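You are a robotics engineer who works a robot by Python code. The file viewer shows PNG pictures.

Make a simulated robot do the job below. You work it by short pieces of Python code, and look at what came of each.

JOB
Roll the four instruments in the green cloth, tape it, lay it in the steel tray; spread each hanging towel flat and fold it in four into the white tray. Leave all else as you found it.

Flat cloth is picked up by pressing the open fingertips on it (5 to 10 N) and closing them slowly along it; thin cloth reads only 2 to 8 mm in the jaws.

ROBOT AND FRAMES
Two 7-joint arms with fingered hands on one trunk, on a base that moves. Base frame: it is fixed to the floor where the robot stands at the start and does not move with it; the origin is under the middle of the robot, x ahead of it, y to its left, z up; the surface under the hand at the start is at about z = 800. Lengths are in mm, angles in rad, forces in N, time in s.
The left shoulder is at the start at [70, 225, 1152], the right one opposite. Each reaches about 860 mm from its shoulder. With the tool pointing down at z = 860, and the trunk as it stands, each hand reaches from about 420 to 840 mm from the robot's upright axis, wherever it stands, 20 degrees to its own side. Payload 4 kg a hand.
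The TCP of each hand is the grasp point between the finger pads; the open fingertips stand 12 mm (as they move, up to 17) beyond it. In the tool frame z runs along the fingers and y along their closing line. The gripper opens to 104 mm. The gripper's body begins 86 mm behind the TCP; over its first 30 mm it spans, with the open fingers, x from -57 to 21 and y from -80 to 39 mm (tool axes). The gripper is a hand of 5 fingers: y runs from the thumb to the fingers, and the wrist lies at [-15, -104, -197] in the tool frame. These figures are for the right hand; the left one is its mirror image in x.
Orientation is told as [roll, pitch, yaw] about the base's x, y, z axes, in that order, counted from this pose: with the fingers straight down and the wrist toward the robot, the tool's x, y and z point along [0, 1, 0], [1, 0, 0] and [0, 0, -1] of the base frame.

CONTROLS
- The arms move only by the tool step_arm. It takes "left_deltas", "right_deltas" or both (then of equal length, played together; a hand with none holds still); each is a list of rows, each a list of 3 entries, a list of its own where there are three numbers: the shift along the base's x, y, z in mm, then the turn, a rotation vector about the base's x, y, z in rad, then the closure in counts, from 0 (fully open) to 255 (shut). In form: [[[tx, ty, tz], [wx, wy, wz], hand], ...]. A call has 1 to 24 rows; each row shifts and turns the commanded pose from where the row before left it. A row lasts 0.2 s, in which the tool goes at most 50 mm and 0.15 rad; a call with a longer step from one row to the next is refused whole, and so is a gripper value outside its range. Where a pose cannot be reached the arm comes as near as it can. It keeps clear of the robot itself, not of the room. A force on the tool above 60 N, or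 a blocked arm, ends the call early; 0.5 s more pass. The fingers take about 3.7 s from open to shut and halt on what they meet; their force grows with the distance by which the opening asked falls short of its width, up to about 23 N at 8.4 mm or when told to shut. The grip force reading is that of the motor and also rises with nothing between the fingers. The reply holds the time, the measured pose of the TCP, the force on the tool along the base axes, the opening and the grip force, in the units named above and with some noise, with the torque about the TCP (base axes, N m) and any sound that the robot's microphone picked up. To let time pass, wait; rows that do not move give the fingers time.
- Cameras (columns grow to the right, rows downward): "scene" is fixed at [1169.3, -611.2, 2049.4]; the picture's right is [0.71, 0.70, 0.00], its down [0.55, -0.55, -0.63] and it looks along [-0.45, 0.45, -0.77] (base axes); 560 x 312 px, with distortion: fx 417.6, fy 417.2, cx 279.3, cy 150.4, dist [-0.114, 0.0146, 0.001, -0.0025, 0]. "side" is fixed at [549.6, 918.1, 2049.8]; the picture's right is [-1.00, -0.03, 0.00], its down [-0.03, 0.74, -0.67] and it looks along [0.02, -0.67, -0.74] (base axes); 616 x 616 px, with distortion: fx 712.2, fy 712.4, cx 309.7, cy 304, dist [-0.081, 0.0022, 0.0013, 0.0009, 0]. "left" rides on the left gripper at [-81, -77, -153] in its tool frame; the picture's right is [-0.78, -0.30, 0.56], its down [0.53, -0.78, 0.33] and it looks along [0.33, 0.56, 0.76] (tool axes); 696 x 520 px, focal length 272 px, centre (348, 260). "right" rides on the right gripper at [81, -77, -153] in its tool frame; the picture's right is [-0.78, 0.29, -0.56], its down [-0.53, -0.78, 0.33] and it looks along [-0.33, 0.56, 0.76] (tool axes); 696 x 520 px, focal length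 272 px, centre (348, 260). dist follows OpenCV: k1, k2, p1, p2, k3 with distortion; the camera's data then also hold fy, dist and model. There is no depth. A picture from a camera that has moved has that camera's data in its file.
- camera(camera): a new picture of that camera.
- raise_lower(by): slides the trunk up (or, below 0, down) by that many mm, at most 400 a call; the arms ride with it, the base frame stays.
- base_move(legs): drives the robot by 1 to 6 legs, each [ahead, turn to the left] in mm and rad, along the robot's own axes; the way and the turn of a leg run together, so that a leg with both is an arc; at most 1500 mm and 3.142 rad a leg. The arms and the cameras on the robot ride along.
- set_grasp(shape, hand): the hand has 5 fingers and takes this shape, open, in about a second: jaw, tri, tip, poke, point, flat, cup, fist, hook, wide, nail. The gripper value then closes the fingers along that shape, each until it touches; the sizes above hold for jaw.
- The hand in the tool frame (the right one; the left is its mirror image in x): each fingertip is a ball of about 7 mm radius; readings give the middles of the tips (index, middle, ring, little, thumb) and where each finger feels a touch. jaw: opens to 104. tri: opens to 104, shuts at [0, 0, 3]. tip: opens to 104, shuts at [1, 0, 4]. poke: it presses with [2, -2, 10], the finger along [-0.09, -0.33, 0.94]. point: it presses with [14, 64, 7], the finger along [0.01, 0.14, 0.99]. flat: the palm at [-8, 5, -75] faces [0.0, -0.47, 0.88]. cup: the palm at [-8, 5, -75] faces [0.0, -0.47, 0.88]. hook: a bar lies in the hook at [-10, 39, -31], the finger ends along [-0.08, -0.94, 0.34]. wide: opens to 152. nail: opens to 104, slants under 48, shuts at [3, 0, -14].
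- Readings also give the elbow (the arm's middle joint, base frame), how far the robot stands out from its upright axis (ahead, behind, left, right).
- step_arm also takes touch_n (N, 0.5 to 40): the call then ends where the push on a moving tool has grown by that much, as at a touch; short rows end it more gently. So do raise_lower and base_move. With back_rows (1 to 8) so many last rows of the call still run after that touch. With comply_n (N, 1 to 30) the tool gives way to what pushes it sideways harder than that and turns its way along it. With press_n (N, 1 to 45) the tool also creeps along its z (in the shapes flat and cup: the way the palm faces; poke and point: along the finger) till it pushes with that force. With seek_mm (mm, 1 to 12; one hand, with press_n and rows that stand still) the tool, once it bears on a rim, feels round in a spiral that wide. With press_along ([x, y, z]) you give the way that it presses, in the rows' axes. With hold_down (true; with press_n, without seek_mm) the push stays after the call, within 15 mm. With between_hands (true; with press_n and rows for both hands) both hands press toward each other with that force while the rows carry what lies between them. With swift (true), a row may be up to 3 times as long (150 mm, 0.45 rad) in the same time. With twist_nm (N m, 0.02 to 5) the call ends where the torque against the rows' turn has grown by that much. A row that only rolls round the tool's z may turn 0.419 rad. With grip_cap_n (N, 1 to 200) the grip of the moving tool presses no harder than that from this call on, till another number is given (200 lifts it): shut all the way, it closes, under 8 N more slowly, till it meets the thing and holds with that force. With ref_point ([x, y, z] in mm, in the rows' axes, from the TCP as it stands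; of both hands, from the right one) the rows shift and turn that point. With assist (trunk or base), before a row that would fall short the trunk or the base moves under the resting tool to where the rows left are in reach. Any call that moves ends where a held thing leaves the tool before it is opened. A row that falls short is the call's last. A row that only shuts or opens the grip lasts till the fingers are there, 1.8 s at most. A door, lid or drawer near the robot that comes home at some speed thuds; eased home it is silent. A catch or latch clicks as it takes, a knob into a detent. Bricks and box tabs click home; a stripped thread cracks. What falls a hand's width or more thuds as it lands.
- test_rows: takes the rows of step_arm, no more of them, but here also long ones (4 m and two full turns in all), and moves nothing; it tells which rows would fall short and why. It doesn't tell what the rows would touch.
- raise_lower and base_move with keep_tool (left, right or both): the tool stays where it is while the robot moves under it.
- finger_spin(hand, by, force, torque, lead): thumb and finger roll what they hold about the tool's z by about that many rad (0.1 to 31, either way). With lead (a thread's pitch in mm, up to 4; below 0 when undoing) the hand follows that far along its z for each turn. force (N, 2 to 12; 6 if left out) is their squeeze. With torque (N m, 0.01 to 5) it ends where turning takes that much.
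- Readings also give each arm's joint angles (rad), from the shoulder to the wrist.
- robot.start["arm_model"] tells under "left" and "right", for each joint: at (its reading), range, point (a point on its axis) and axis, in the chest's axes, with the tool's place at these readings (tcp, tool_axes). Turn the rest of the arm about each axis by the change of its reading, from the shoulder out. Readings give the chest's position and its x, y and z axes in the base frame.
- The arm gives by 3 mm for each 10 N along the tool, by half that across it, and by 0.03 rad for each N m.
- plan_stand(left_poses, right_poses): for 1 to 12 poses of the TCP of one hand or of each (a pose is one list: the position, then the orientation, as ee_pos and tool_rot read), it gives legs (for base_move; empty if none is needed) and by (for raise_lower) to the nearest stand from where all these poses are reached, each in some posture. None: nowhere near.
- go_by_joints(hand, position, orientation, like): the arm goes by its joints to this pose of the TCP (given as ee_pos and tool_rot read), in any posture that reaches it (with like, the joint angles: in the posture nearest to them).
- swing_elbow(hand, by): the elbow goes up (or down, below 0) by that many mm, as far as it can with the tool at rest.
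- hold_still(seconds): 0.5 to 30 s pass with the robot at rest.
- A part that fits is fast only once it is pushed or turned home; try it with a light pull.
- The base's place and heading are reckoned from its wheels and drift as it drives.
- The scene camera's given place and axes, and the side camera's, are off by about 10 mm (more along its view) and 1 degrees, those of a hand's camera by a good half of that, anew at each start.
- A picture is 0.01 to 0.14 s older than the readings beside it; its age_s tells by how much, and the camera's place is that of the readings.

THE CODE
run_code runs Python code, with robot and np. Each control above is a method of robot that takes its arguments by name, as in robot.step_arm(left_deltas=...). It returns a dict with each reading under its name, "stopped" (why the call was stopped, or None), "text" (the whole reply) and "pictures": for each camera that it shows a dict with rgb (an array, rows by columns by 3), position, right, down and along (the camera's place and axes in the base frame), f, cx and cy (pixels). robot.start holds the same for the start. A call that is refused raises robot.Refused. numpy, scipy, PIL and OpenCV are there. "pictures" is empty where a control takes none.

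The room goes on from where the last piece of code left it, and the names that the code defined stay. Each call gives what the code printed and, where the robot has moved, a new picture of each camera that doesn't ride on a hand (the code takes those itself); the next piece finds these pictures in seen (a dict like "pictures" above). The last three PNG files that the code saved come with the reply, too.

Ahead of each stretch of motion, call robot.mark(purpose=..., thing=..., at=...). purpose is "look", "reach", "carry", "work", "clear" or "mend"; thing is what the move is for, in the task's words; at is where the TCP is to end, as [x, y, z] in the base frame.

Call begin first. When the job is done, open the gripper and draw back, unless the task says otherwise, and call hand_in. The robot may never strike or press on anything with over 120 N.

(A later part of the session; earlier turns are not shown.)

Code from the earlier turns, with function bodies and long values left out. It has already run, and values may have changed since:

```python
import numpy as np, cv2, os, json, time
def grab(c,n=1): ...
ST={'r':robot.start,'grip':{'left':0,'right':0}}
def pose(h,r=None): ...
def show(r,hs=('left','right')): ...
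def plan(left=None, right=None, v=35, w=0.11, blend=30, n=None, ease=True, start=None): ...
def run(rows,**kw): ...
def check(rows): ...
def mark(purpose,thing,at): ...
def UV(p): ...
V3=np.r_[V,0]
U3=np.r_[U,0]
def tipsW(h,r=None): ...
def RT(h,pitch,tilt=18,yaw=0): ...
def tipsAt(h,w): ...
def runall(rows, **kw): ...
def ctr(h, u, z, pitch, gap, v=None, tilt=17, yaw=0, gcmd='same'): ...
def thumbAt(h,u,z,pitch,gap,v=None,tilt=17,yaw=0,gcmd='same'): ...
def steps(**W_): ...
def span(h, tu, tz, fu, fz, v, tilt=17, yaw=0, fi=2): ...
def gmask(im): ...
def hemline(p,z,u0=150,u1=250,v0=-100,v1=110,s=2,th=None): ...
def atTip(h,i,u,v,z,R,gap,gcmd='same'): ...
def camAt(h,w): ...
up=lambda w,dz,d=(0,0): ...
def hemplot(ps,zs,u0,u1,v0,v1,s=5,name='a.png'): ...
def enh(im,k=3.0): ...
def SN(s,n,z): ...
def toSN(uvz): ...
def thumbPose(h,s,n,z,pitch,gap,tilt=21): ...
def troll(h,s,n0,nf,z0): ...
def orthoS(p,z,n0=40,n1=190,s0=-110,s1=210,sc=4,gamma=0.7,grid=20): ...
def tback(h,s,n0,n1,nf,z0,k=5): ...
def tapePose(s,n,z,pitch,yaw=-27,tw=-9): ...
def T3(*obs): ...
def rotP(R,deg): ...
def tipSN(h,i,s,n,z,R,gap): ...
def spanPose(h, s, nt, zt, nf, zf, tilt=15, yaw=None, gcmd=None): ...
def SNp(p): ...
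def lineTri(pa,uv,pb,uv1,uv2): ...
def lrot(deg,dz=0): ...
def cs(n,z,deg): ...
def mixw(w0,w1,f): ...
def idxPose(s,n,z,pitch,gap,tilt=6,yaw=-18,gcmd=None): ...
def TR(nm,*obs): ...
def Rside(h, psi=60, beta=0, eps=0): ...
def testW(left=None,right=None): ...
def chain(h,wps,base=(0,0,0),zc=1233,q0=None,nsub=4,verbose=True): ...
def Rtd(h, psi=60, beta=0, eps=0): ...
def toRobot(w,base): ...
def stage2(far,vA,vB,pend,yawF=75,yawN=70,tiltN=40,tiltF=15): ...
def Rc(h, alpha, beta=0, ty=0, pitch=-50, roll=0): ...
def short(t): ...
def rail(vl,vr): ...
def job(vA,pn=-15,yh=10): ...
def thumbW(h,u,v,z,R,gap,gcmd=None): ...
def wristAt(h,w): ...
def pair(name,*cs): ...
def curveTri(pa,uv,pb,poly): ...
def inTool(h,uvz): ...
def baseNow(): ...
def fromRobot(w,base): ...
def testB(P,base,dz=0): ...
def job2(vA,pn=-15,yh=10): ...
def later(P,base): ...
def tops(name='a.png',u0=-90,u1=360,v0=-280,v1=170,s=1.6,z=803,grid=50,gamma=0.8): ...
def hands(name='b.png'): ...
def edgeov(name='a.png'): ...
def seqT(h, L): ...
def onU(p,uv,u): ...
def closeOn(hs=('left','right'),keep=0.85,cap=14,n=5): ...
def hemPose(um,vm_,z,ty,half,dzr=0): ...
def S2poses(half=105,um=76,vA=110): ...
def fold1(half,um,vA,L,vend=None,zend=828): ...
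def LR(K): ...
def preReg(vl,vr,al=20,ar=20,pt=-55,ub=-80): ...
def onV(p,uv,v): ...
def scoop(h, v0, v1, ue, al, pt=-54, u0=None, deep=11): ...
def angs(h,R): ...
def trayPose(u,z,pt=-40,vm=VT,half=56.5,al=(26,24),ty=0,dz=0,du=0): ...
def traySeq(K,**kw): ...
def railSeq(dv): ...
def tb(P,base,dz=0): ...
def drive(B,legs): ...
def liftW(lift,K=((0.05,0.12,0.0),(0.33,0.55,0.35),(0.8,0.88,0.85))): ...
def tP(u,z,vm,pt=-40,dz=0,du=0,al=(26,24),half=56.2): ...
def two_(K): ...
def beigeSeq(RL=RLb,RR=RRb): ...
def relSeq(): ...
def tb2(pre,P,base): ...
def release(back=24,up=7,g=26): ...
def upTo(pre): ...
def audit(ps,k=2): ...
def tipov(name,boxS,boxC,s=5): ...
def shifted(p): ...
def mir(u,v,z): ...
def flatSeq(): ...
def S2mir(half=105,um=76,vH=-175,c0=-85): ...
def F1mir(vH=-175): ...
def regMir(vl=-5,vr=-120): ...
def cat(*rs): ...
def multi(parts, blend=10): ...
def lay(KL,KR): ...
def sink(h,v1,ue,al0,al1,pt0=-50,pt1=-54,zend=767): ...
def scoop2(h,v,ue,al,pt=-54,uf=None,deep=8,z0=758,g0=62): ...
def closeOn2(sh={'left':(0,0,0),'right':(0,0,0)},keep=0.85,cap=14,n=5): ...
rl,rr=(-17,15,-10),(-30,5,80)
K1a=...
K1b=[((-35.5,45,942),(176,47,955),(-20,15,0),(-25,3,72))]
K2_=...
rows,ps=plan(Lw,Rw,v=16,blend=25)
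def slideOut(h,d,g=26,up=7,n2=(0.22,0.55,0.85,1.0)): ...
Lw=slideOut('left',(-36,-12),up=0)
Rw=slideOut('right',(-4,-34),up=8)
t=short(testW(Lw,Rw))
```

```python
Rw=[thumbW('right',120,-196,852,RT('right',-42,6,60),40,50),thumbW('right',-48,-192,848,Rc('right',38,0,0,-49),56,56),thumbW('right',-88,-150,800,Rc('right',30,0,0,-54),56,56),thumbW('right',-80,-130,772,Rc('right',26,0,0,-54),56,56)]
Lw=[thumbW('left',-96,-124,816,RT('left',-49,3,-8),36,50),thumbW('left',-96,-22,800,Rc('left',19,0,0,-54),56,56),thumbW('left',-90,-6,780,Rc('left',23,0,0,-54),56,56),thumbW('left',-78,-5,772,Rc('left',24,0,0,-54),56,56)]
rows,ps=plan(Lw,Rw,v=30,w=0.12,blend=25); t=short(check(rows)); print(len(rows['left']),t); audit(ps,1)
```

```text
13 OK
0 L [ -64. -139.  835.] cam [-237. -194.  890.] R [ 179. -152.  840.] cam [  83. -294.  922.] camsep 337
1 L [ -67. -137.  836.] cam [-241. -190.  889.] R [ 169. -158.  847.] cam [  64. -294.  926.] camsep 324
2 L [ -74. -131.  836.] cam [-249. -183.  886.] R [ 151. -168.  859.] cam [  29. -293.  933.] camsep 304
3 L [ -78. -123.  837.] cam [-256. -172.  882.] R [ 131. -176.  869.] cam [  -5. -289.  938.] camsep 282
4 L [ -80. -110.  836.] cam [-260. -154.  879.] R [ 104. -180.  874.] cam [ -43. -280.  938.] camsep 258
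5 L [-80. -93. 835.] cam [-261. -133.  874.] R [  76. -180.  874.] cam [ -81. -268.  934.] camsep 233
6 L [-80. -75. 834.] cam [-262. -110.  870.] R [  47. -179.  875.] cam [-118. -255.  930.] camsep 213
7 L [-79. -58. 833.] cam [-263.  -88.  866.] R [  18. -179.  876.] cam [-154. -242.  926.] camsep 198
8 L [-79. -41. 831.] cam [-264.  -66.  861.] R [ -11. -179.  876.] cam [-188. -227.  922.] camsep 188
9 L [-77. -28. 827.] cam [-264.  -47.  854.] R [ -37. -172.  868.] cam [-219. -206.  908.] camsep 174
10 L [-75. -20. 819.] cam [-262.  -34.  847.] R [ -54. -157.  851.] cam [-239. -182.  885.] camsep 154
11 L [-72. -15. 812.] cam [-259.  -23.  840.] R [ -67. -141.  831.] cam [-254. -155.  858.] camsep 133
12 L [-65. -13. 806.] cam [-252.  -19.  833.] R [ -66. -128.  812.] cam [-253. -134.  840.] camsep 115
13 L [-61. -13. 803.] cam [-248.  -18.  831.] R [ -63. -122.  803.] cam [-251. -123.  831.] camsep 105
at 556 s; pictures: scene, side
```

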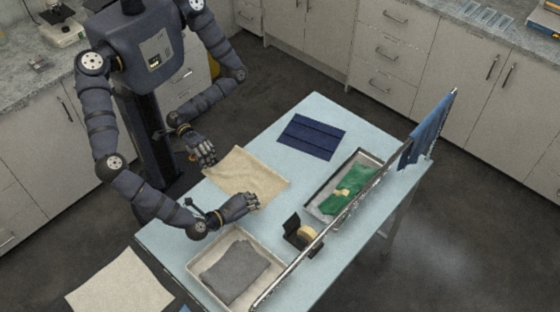

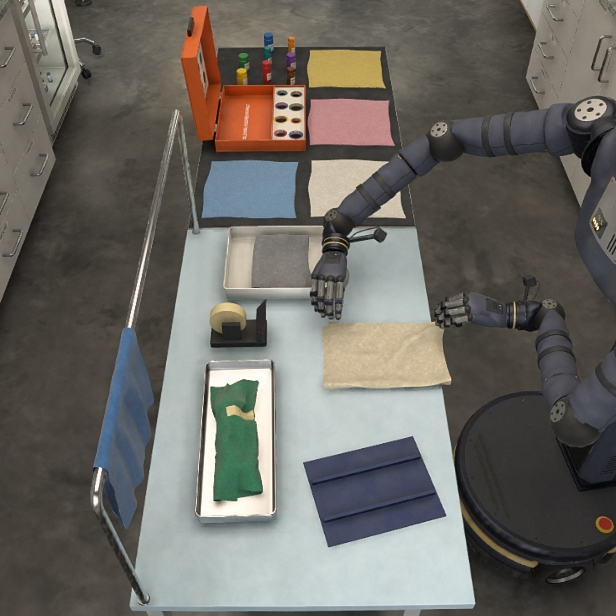

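```python
mark('reach','beige towel',Rw[-1][0])
r=runall(rows); show(r); print(r['left_joint angles'],r['right_joint angles']); print(tipsW('left').round(0),tipsW('right').round(0))
a=grab('left',3); b=grab('right',3)
pair('b.png',(a,280,160,560,400,3.3,20,0.8),(b,140,160,420,400,3.3,20,0.8))
S2=grab('side',3); C2=grab('scene',3); tops('a.png',u0=-100,u1=260,v0=-230,v1=130,s=2)
```

```text
t 559.6 stopped: None
  left [293.2 -24.6 803.1] rpy [ -0.5 -54.1 -20.4] F [-2.7  0.9  1.7] gap 54.8 gf 0.1
  right [ 296.7 -134.1  802.9] rpy [  0.2 -54.2  28.9] F [ 3.8 -1.7  1.9] gap 54.4 gf 0.0
   left joints allow a turn about the tool's z of [4.887, -3.142]
   right joints allow a turn about the tool's z of [0.698, -4.538]
[0.731, 0.585, -2.108, 1.794, -1.326, -1.3, 2.176] [-0.567, 0.307, -0.436, 1.859, 0.548, 0.426, -0.504]
[[-42. -27. 829.]
 [-35. -12. 830.]
 [-30.   5. 831.]
 [-32.  23. 840.]
 [-78.  -5. 772.]] [[ -44. -106.  829.]
 [ -37. -121.  829.]
 [ -33. -138.  831.]
 [ -34. -154.  841.]
 [ -79. -129.  773.]]
at 560 s; pictures: scene, side, b.png, a.png
```

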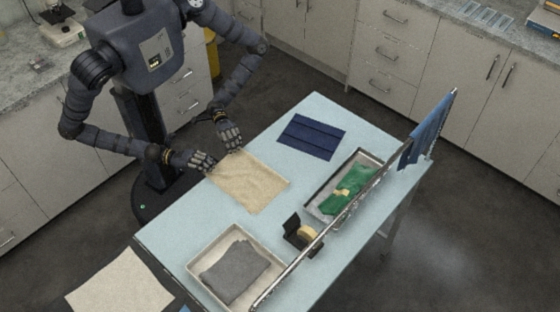

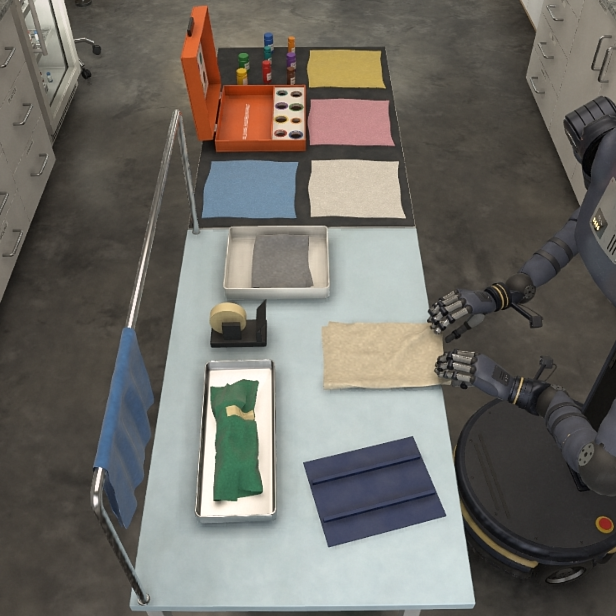

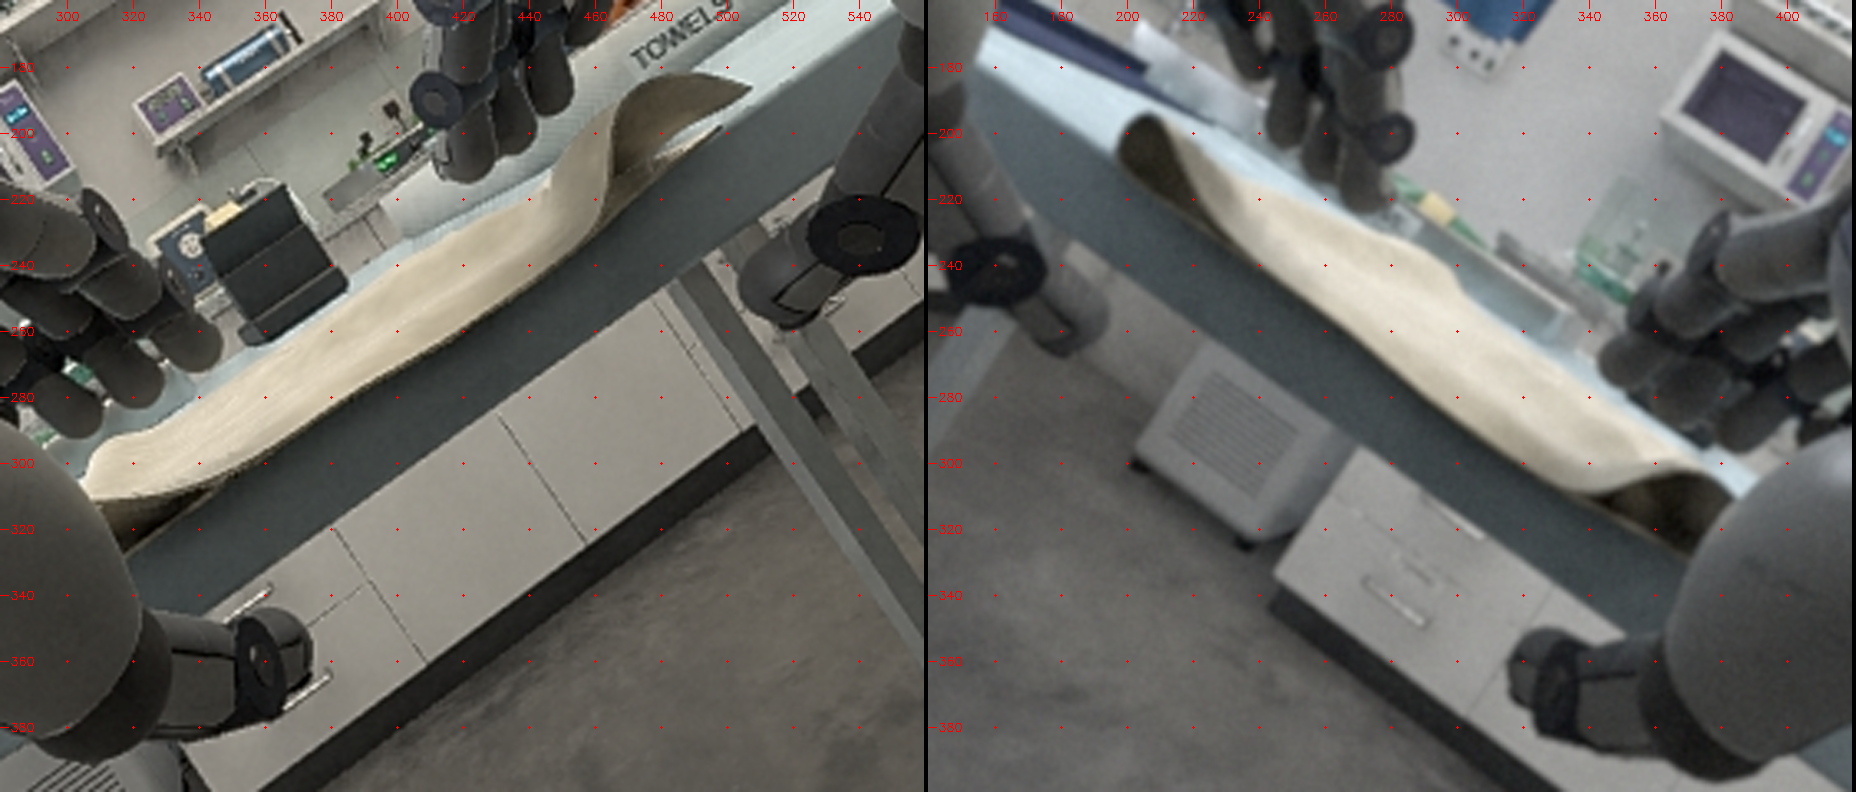

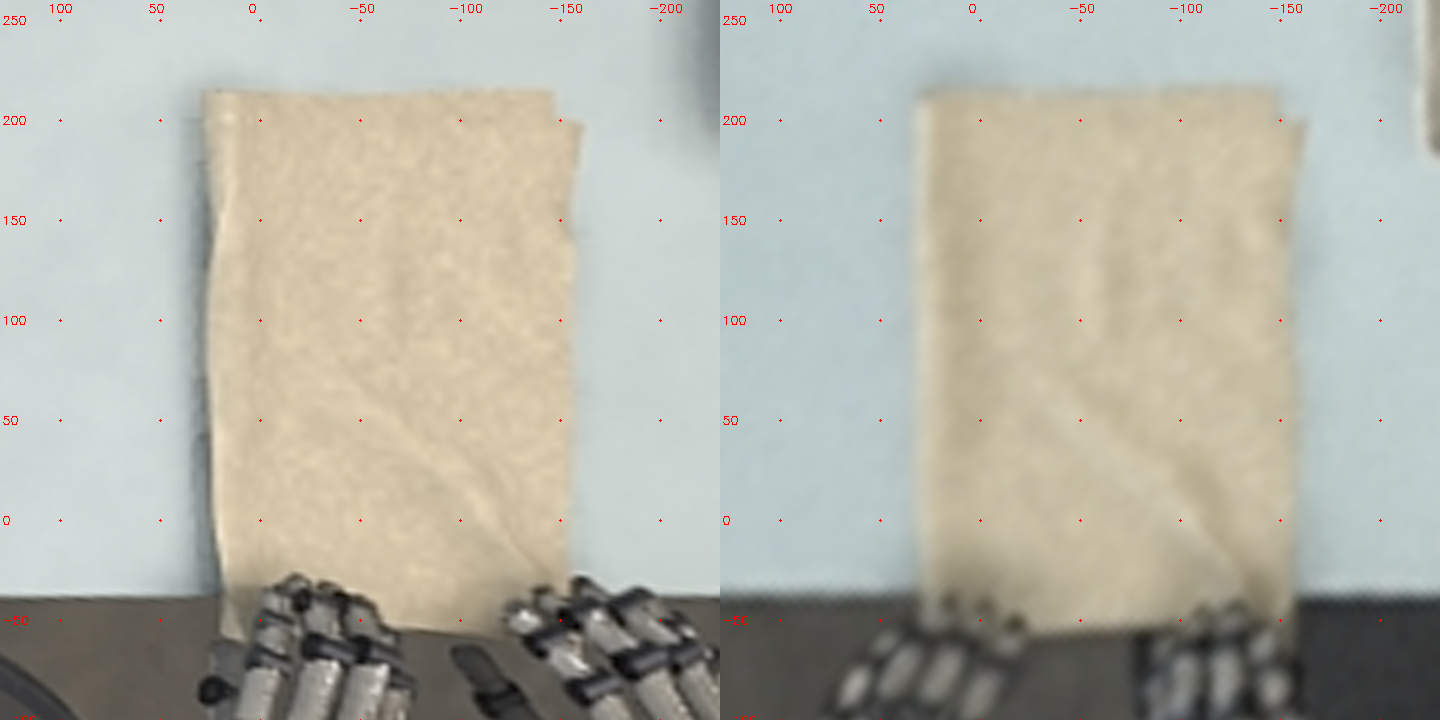

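```python
def scoop3(h,v0,v1,ue,al,pt=-54):
    P=[(ue-20,v0,773,55),(ue-9,(v0+v1)/2,776,52),(ue-2,v1,781,48),(ue,v1,787,44),(ue,v1,793,39),(ue+0.5,v1,798,34),(ue+1.5,v1,802.5,29),(ue+3.5,v1,805.5,24),(ue+5,v1,807,20)]
    return seqT(h,[(u,v,z,al,pt,g,g) for u,v,z,g in P])
Lw=scoop3('left',-7,-11,-50.5,24); Rw=scoop3('right',-127,-123,-49.5,26)
t=short(testW(Lw,Rw)); print(t)
if t=='OK':
    r=runall(steps(left=Lw,right=Rw)); show(r); print(tipsW('left').round(0),tipsW('right').round(0))
    a=grab('left',3); b=grab('right',3)
    pair('a.png',(a,280,160,560,400,4,20,0.7)); pair('b.png',(b,140,160,420,400,4,20,0.7))
```

```text
OK
t 562.8 stopped: None
  left [315.7 -26.1 823.9] rpy [  0.2 -54.2 -21. ] F [-2.1  0.2  0.1] gap 19.6 gf 0.3
  right [ 320.4 -131.   823.4] rpy [  0.2 -53.5  28.8] F [-2.1 -2.3  0.3] gap 22.0 gf 0.0
   right_touch [None, None, None, None, [-3.6, -22.3, 11.8]]
   left joints allow a turn about the tool's z of [2.094, -3.142]
   right joints allow a turn about the tool's z of [0.524, -4.712]
[[-29. -25. 835.]
 [-21. -10. 836.]
 [-17.   7. 838.]
 [-19.  24. 846.]
 [-46. -11. 807.]] [[ -31. -109.  834.]
 [ -24. -124.  835.]
 [ -19. -141.  838.]
 [ -21. -157.  846.]
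 [ -49. -122.  805.]]
at 563 s; pictures: scene, side, a.png, b.png
```

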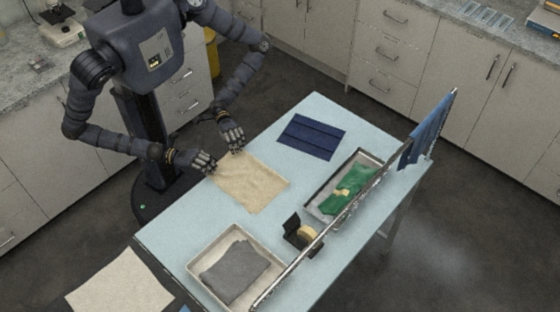

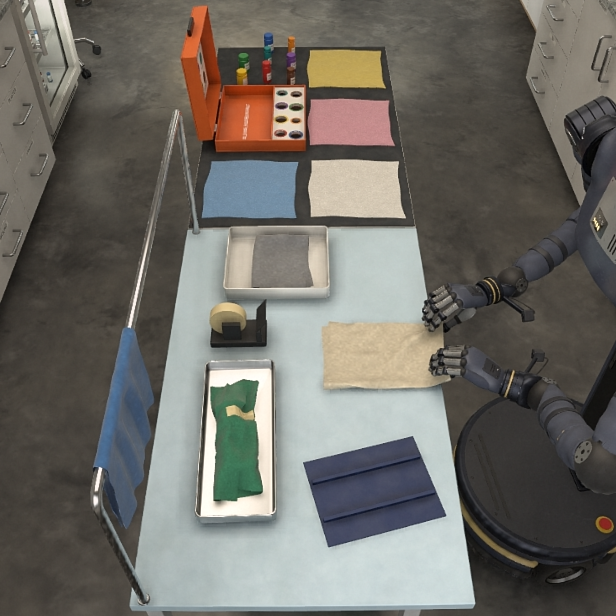

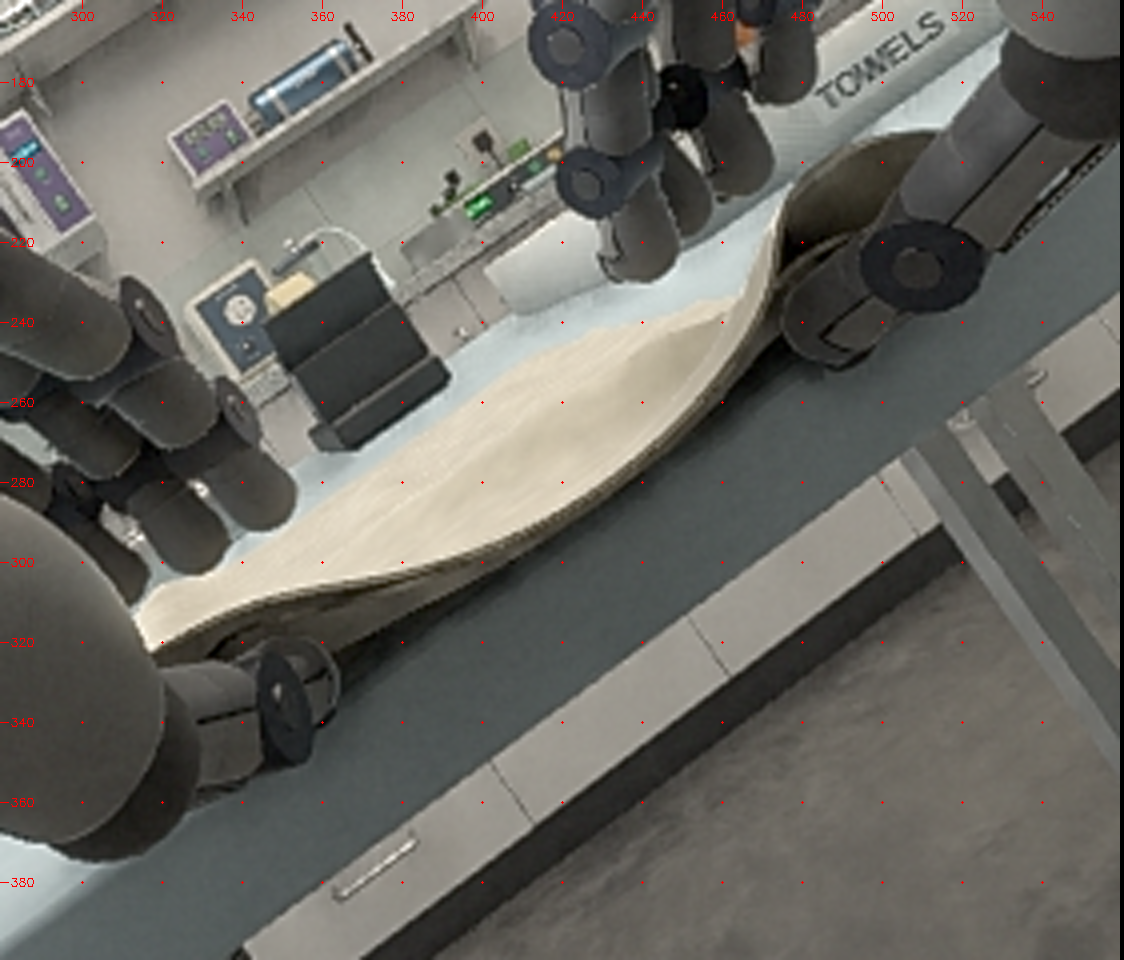

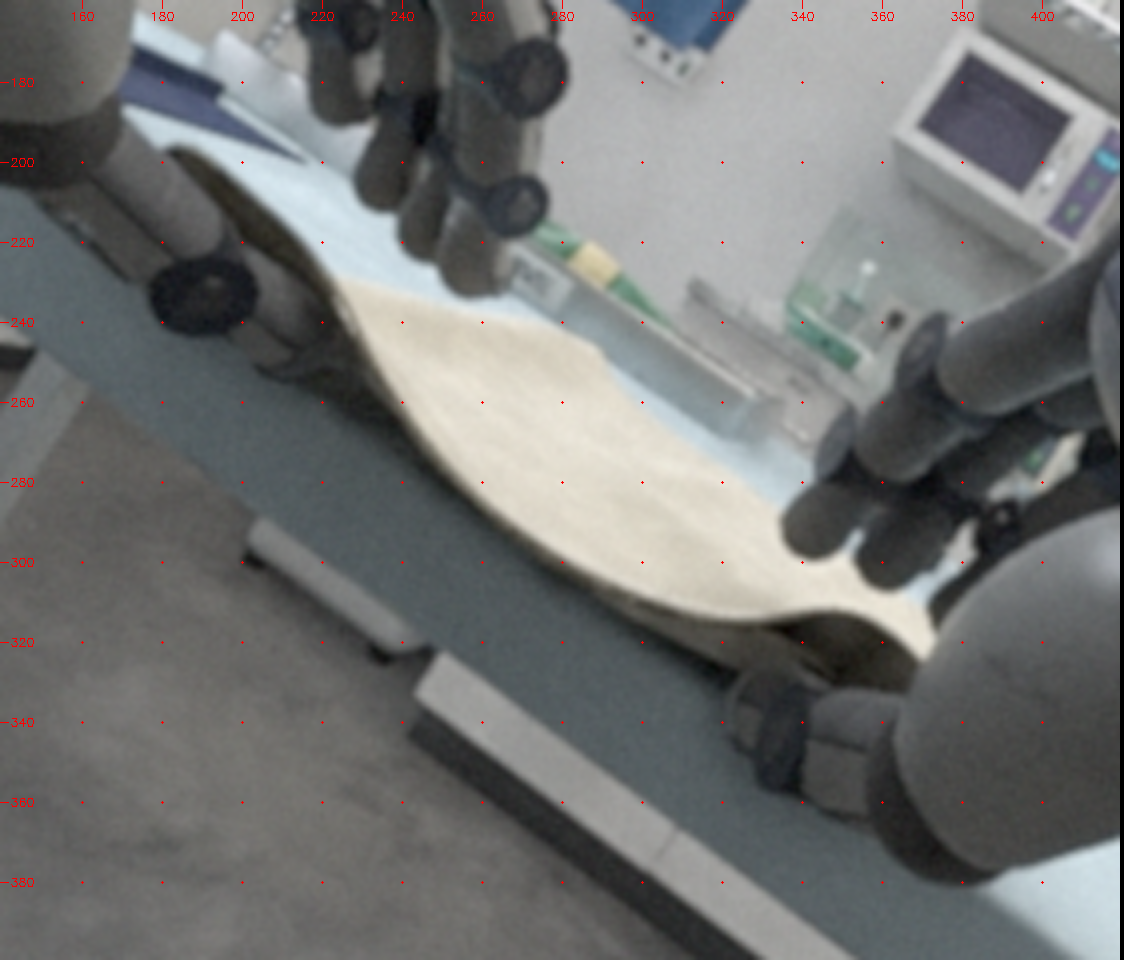

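```python
Lw=seqT('left',[(-46,-11,809.5,24,-54,20,20),(-42,-11,810.5,24,-54,20,20),(-39,-11,810.5,24,-54,20,20)])
Rw=seqT('right',[(-48,-123,809.5,26,-54,21,20),(-43,-123,811,26,-54,21,20),(-38.5,-123,811,26,-54,21,20)])
r=runall(steps(left=Lw,right=Rw)); show(r); print(tipsW('left').round(0),tipsW('right').round(0))
a=grab('left',3); b=grab('right',3)
pair('a.png',(a,280,160,560,400,4,20,0.7)); pair('b.png',(b,140,160,420,400,4,20,0.7))
```

```text
t 564.8 stopped: None
  left [322.8 -25.6 826.4] rpy [ -0.1 -53.7 -20.8] F [-1.2  1.7  1.4] gap 19.6 gf 0.1
  right [ 321.2 -130.1  826.1] rpy [  0.8 -53.1  28.6] F [-16.   -5.1  -1.2] gap 20.4 gf 0.1
   right_touch [None, None, None, None, [-4.3, -23.2, 12.3]]
   left joints allow a turn about the tool's z of [2.094, -3.142]
   right joints allow a turn about the tool's z of [0.524, -4.712]
[[-22. -25. 837.]
 [-14. -10. 838.]
 [-10.   7. 840.]
 [-12.  24. 849.]
 [-39. -11. 810.]] [[ -29. -108.  838.]
 [ -23. -123.  838.]
 [ -17. -139.  841.]
 [ -18. -155.  850.]
 [ -48. -121.  806.]]
at 565 s; pictures: scene, side, a.png, b.png
```

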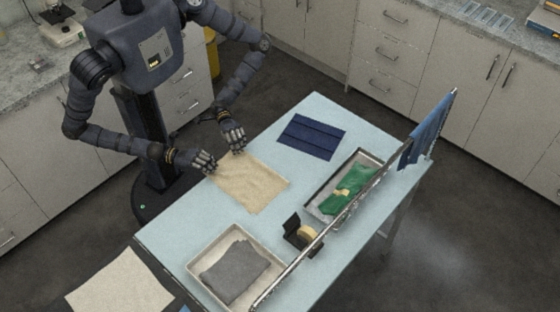

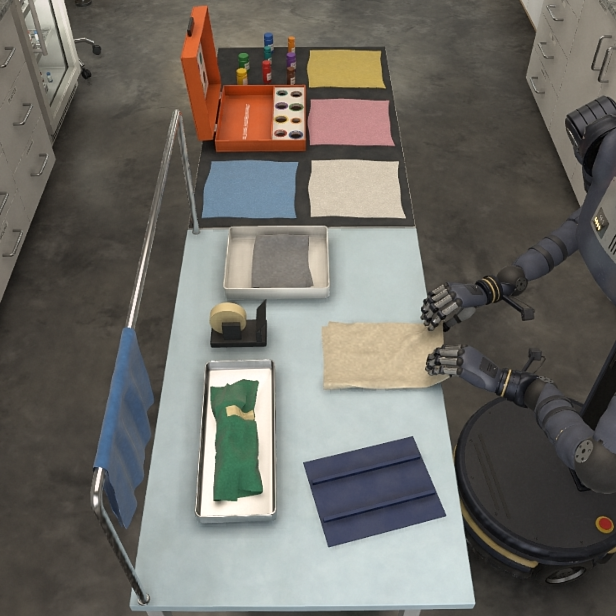

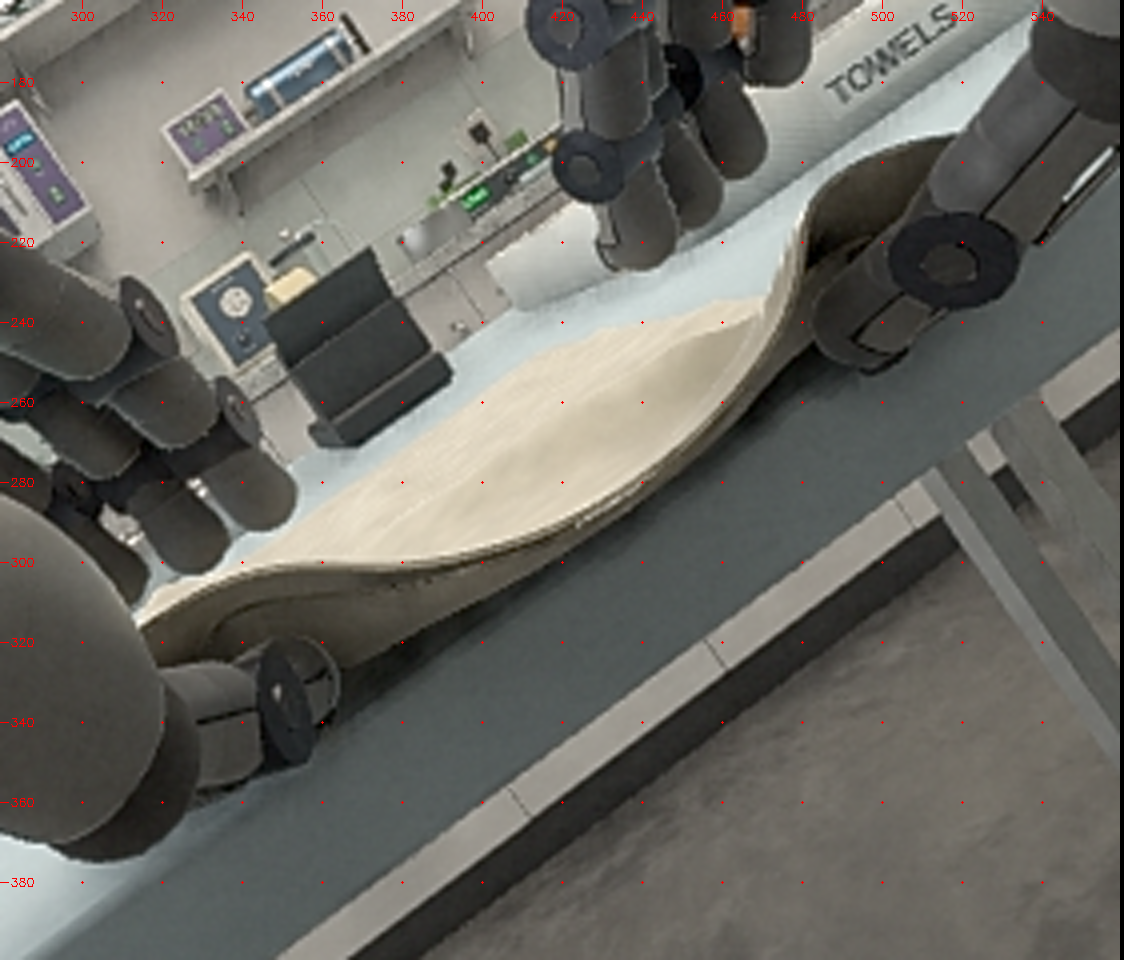

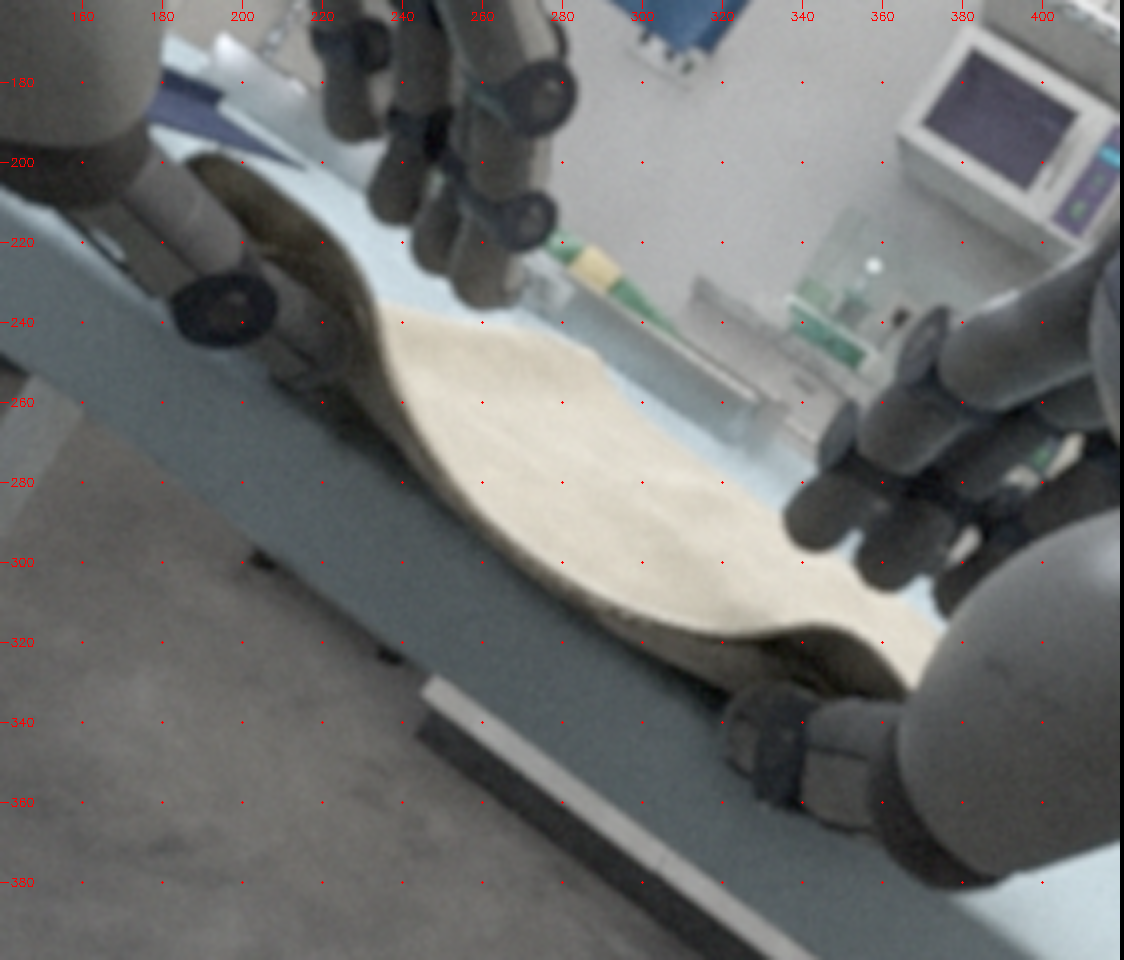

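```python
mark('mend','beige towel',pose('right')[0]+np.array([-3,0,6.]))
g=ST['grip']['right']
r=run({'right':[[(-3.5*U3+np.array([0,0,3.])).tolist(),[0,0,0],g],[[0,0,3.],[0,0,0],g]]}); show(r); print(tipsW('left').round(0),tipsW('right').round(0))
a=grab('left',3); b=grab('right',3)
pair('a.png',(a,420,160,560,280,6,10,0.7),(b,290,270,400,380,6,10,0.7))
```

```text
t 565.7 stopped: None
  left [324.5 -25.1 825.6] rpy [ -0.2 -53.6 -20.7] F [-1.5  1.2  1.1] gap 19.6 gf 0.1
  right [ 327.4 -130.4  834.3] rpy [ -0.1 -54.4  29.2] F [ 3.9 -1.1  1.2] gap 19.8 gf 0.0
   right joints allow a turn about the tool's z of [0.524, -4.712]
[[-20. -25. 836.]
 [-12.  -9. 837.]
 [ -8.   7. 839.]
 [-10.  25. 848.]
 [-37. -11. 809.]] [[ -23. -108.  846.]
 [ -17. -124.  846.]
 [ -11. -140.  850.]
 [ -12. -156.  858.]
 [ -37. -123.  823.]]
at 566 s; pictures: scene, side, a.png
```

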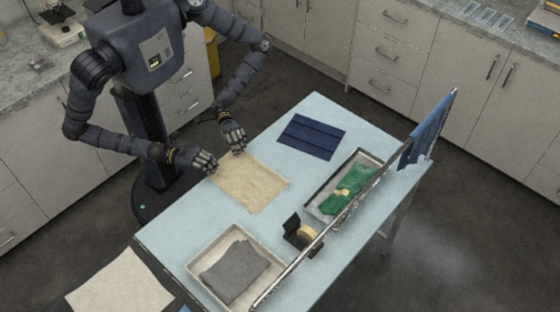

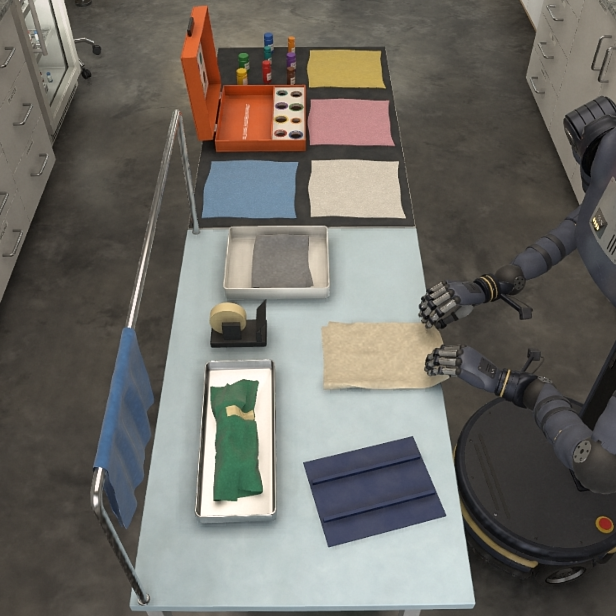

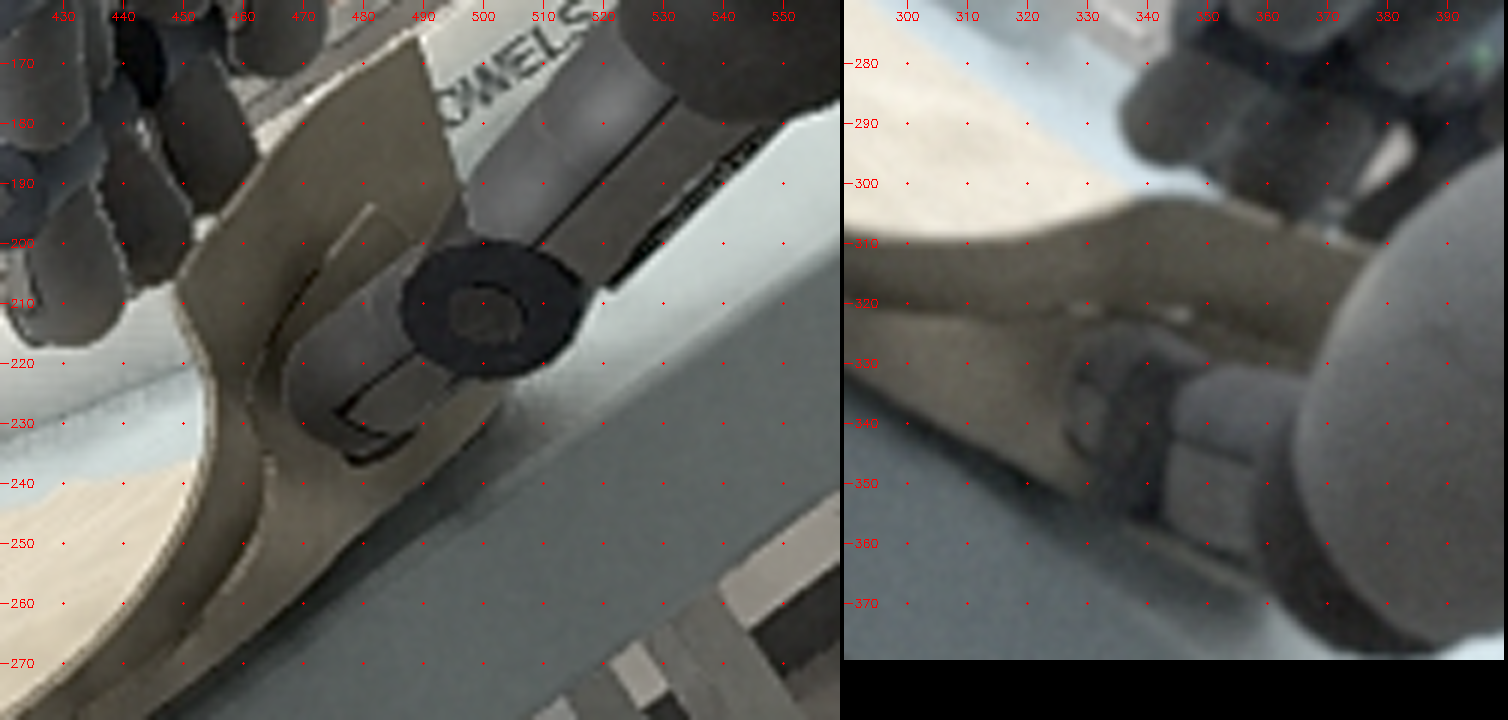

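```python
r=run({'right':[[(-1.0*U3+np.array([0,0,-4.])).tolist(),[0,0,0],g],[[0,0,-4.5],[0,0,0],g],[[0,0,-2.5],[0,0,0],g]]}); show(r); print(tipsW('left').round(0),tipsW('right').round(0))
a=grab('left',3); b=grab('right',3)
pair('a.png',(a,420,160,560,280,6,10,0.7),(b,290,270,400,380,6,10,0.7))
pair('b.png',(b,160,170,290,290,6,10,0.7),(a,290,270,420,380,6,10,0.7))
```

```text
t 566.9 stopped: None
  left [324.5 -25.4 825.4] rpy [ -0.2 -53.6 -20.7] F [-1.4  0.8  0.9] gap 19.6 gf 0.1
  right [ 326.6 -130.   823.4] rpy [ -0.1 -54.5  29.1] F [ 4.3 -1.5  4. ] gap 21.2 gf 0.0
   right_touch [None, None, None, None, [3.4, -22.5, 7.0]]
   right joints allow a turn about the tool's z of [0.524, -4.712]
[[-20. -25. 836.]
 [-12. -10. 837.]
 [ -8.   7. 839.]
 [-10.  24. 847.]
 [-37. -11. 809.]] [[ -23. -108.  836.]
 [ -18. -123.  835.]
 [ -12. -139.  839.]
 [ -13. -156.  847.]
 [ -41. -123.  809.]]
at 567 s; pictures: scene, side, a.png, b.png
```

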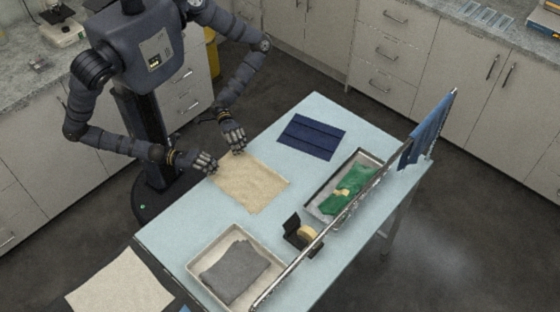

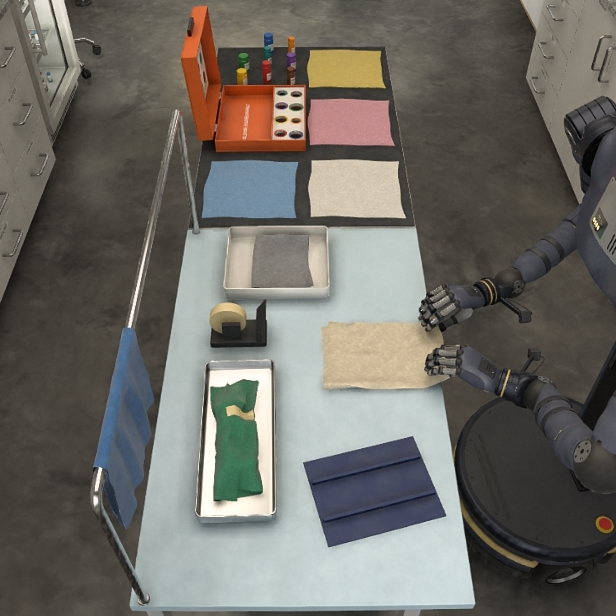

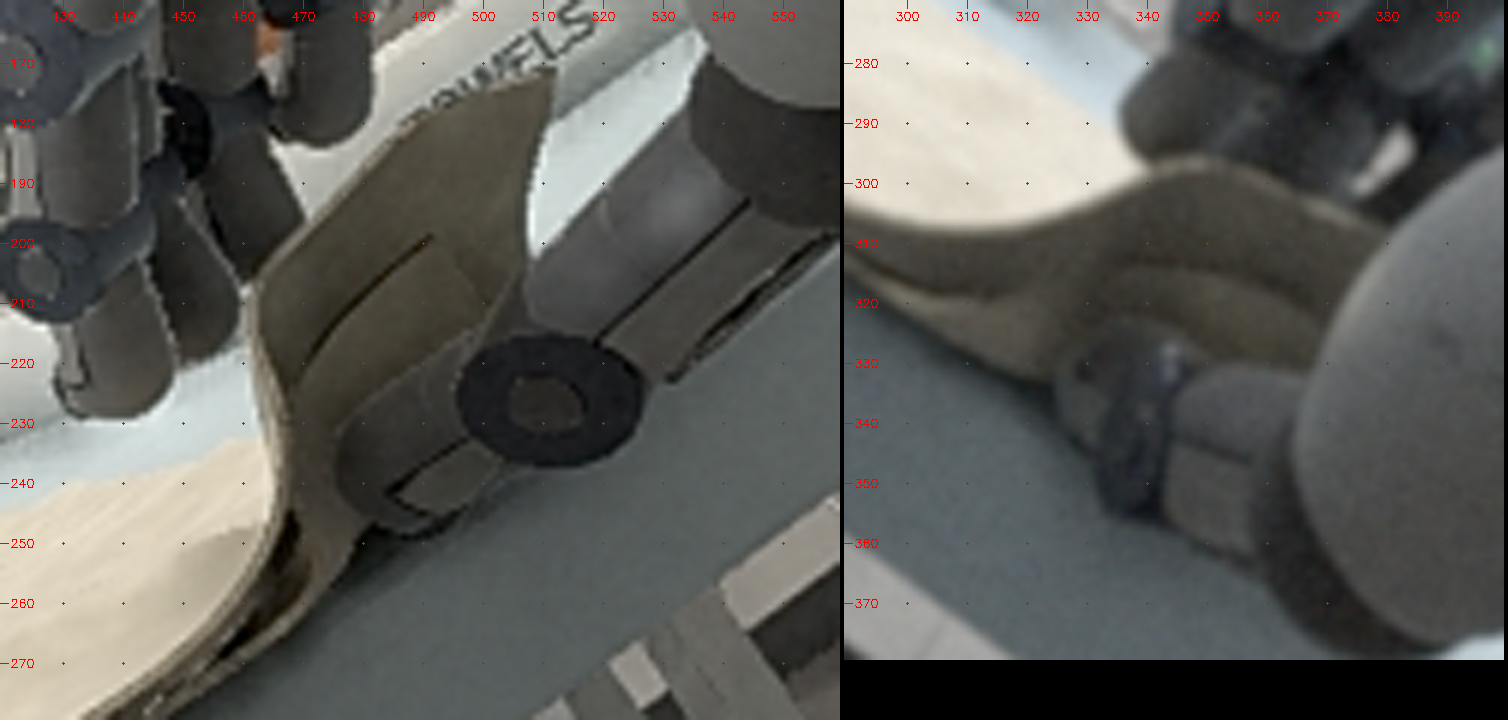

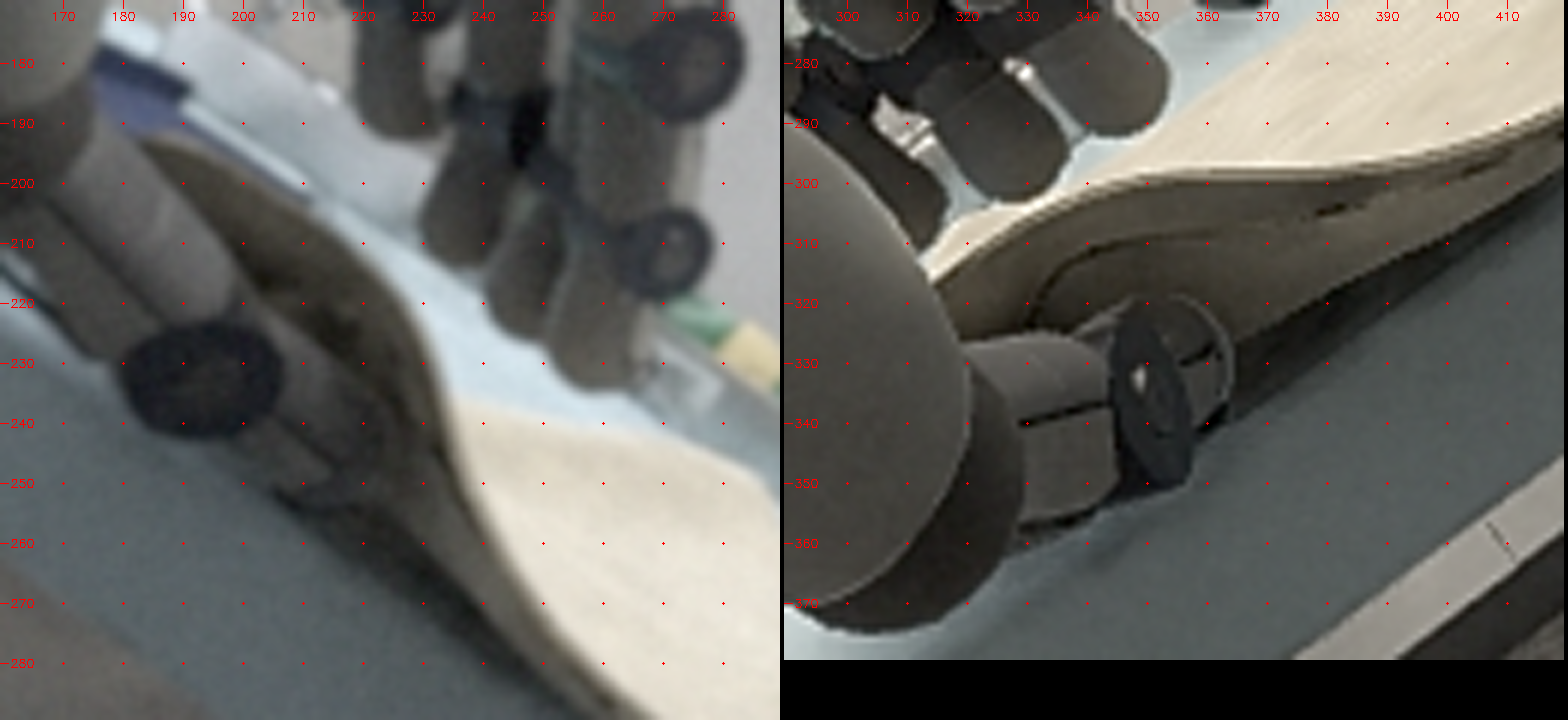

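```python
mark('reach','beige towel',pose('right')[0])
r=closeOn2({'left':(0,0,0),'right':(0,0,0.5)},keep=0.8,n=4); print(UV(pose('left')[0]),UV(pose('right')[0]),tipsW('left').round(0),tipsW('right').round(0))
a=grab('left',2); b=grab('right',2)
pair('a.png',(a,420,160,560,280,6,10,0.7),(b,290,270,400,380,6,10,0.7))
pair('b.png',(b,160,170,290,290,6,10,0.7),(a,290,270,420,380,6,10,0.7))
```

```text
t 568.3 stopped: None
  left [319.2 -23.2 818.9] rpy [ -0.3 -53.7 -20.6] F [-3.   1.   3.1] gap 0.0 gf 14.4
  right [ 322.  -132.9  817.1] rpy [  0.1 -54.7  29. ] F [ 2.6 -2.4  7.1] gap 0.0 gf 12.3
   left_touch [None, None, None, None, [-3.5, -13.8, 12.8]]
   right_touch [None, None, None, None, [2.8, -12.2, 11.4]]
   left joints allow a turn about the tool's z of [2.094, -3.142]
   right joints allow a turn about the tool's z of [0.698, -4.712]
[-34.7 -11.9 818.9] [ -37.9 -121.6  817.1] [[-31. -20. 819.]
 [-23.  -5. 818.]
 [-23.  13. 818.]
 [-25.  31. 828.]
 [-37. -11. 808.]] [[ -33. -113.  819.]
 [ -26. -128.  818.]
 [ -25. -146.  817.]
 [ -25. -164.  828.]
 [ -39. -122.  808.]]
at 570 s; pictures: scene, side, a.png, b.png
```

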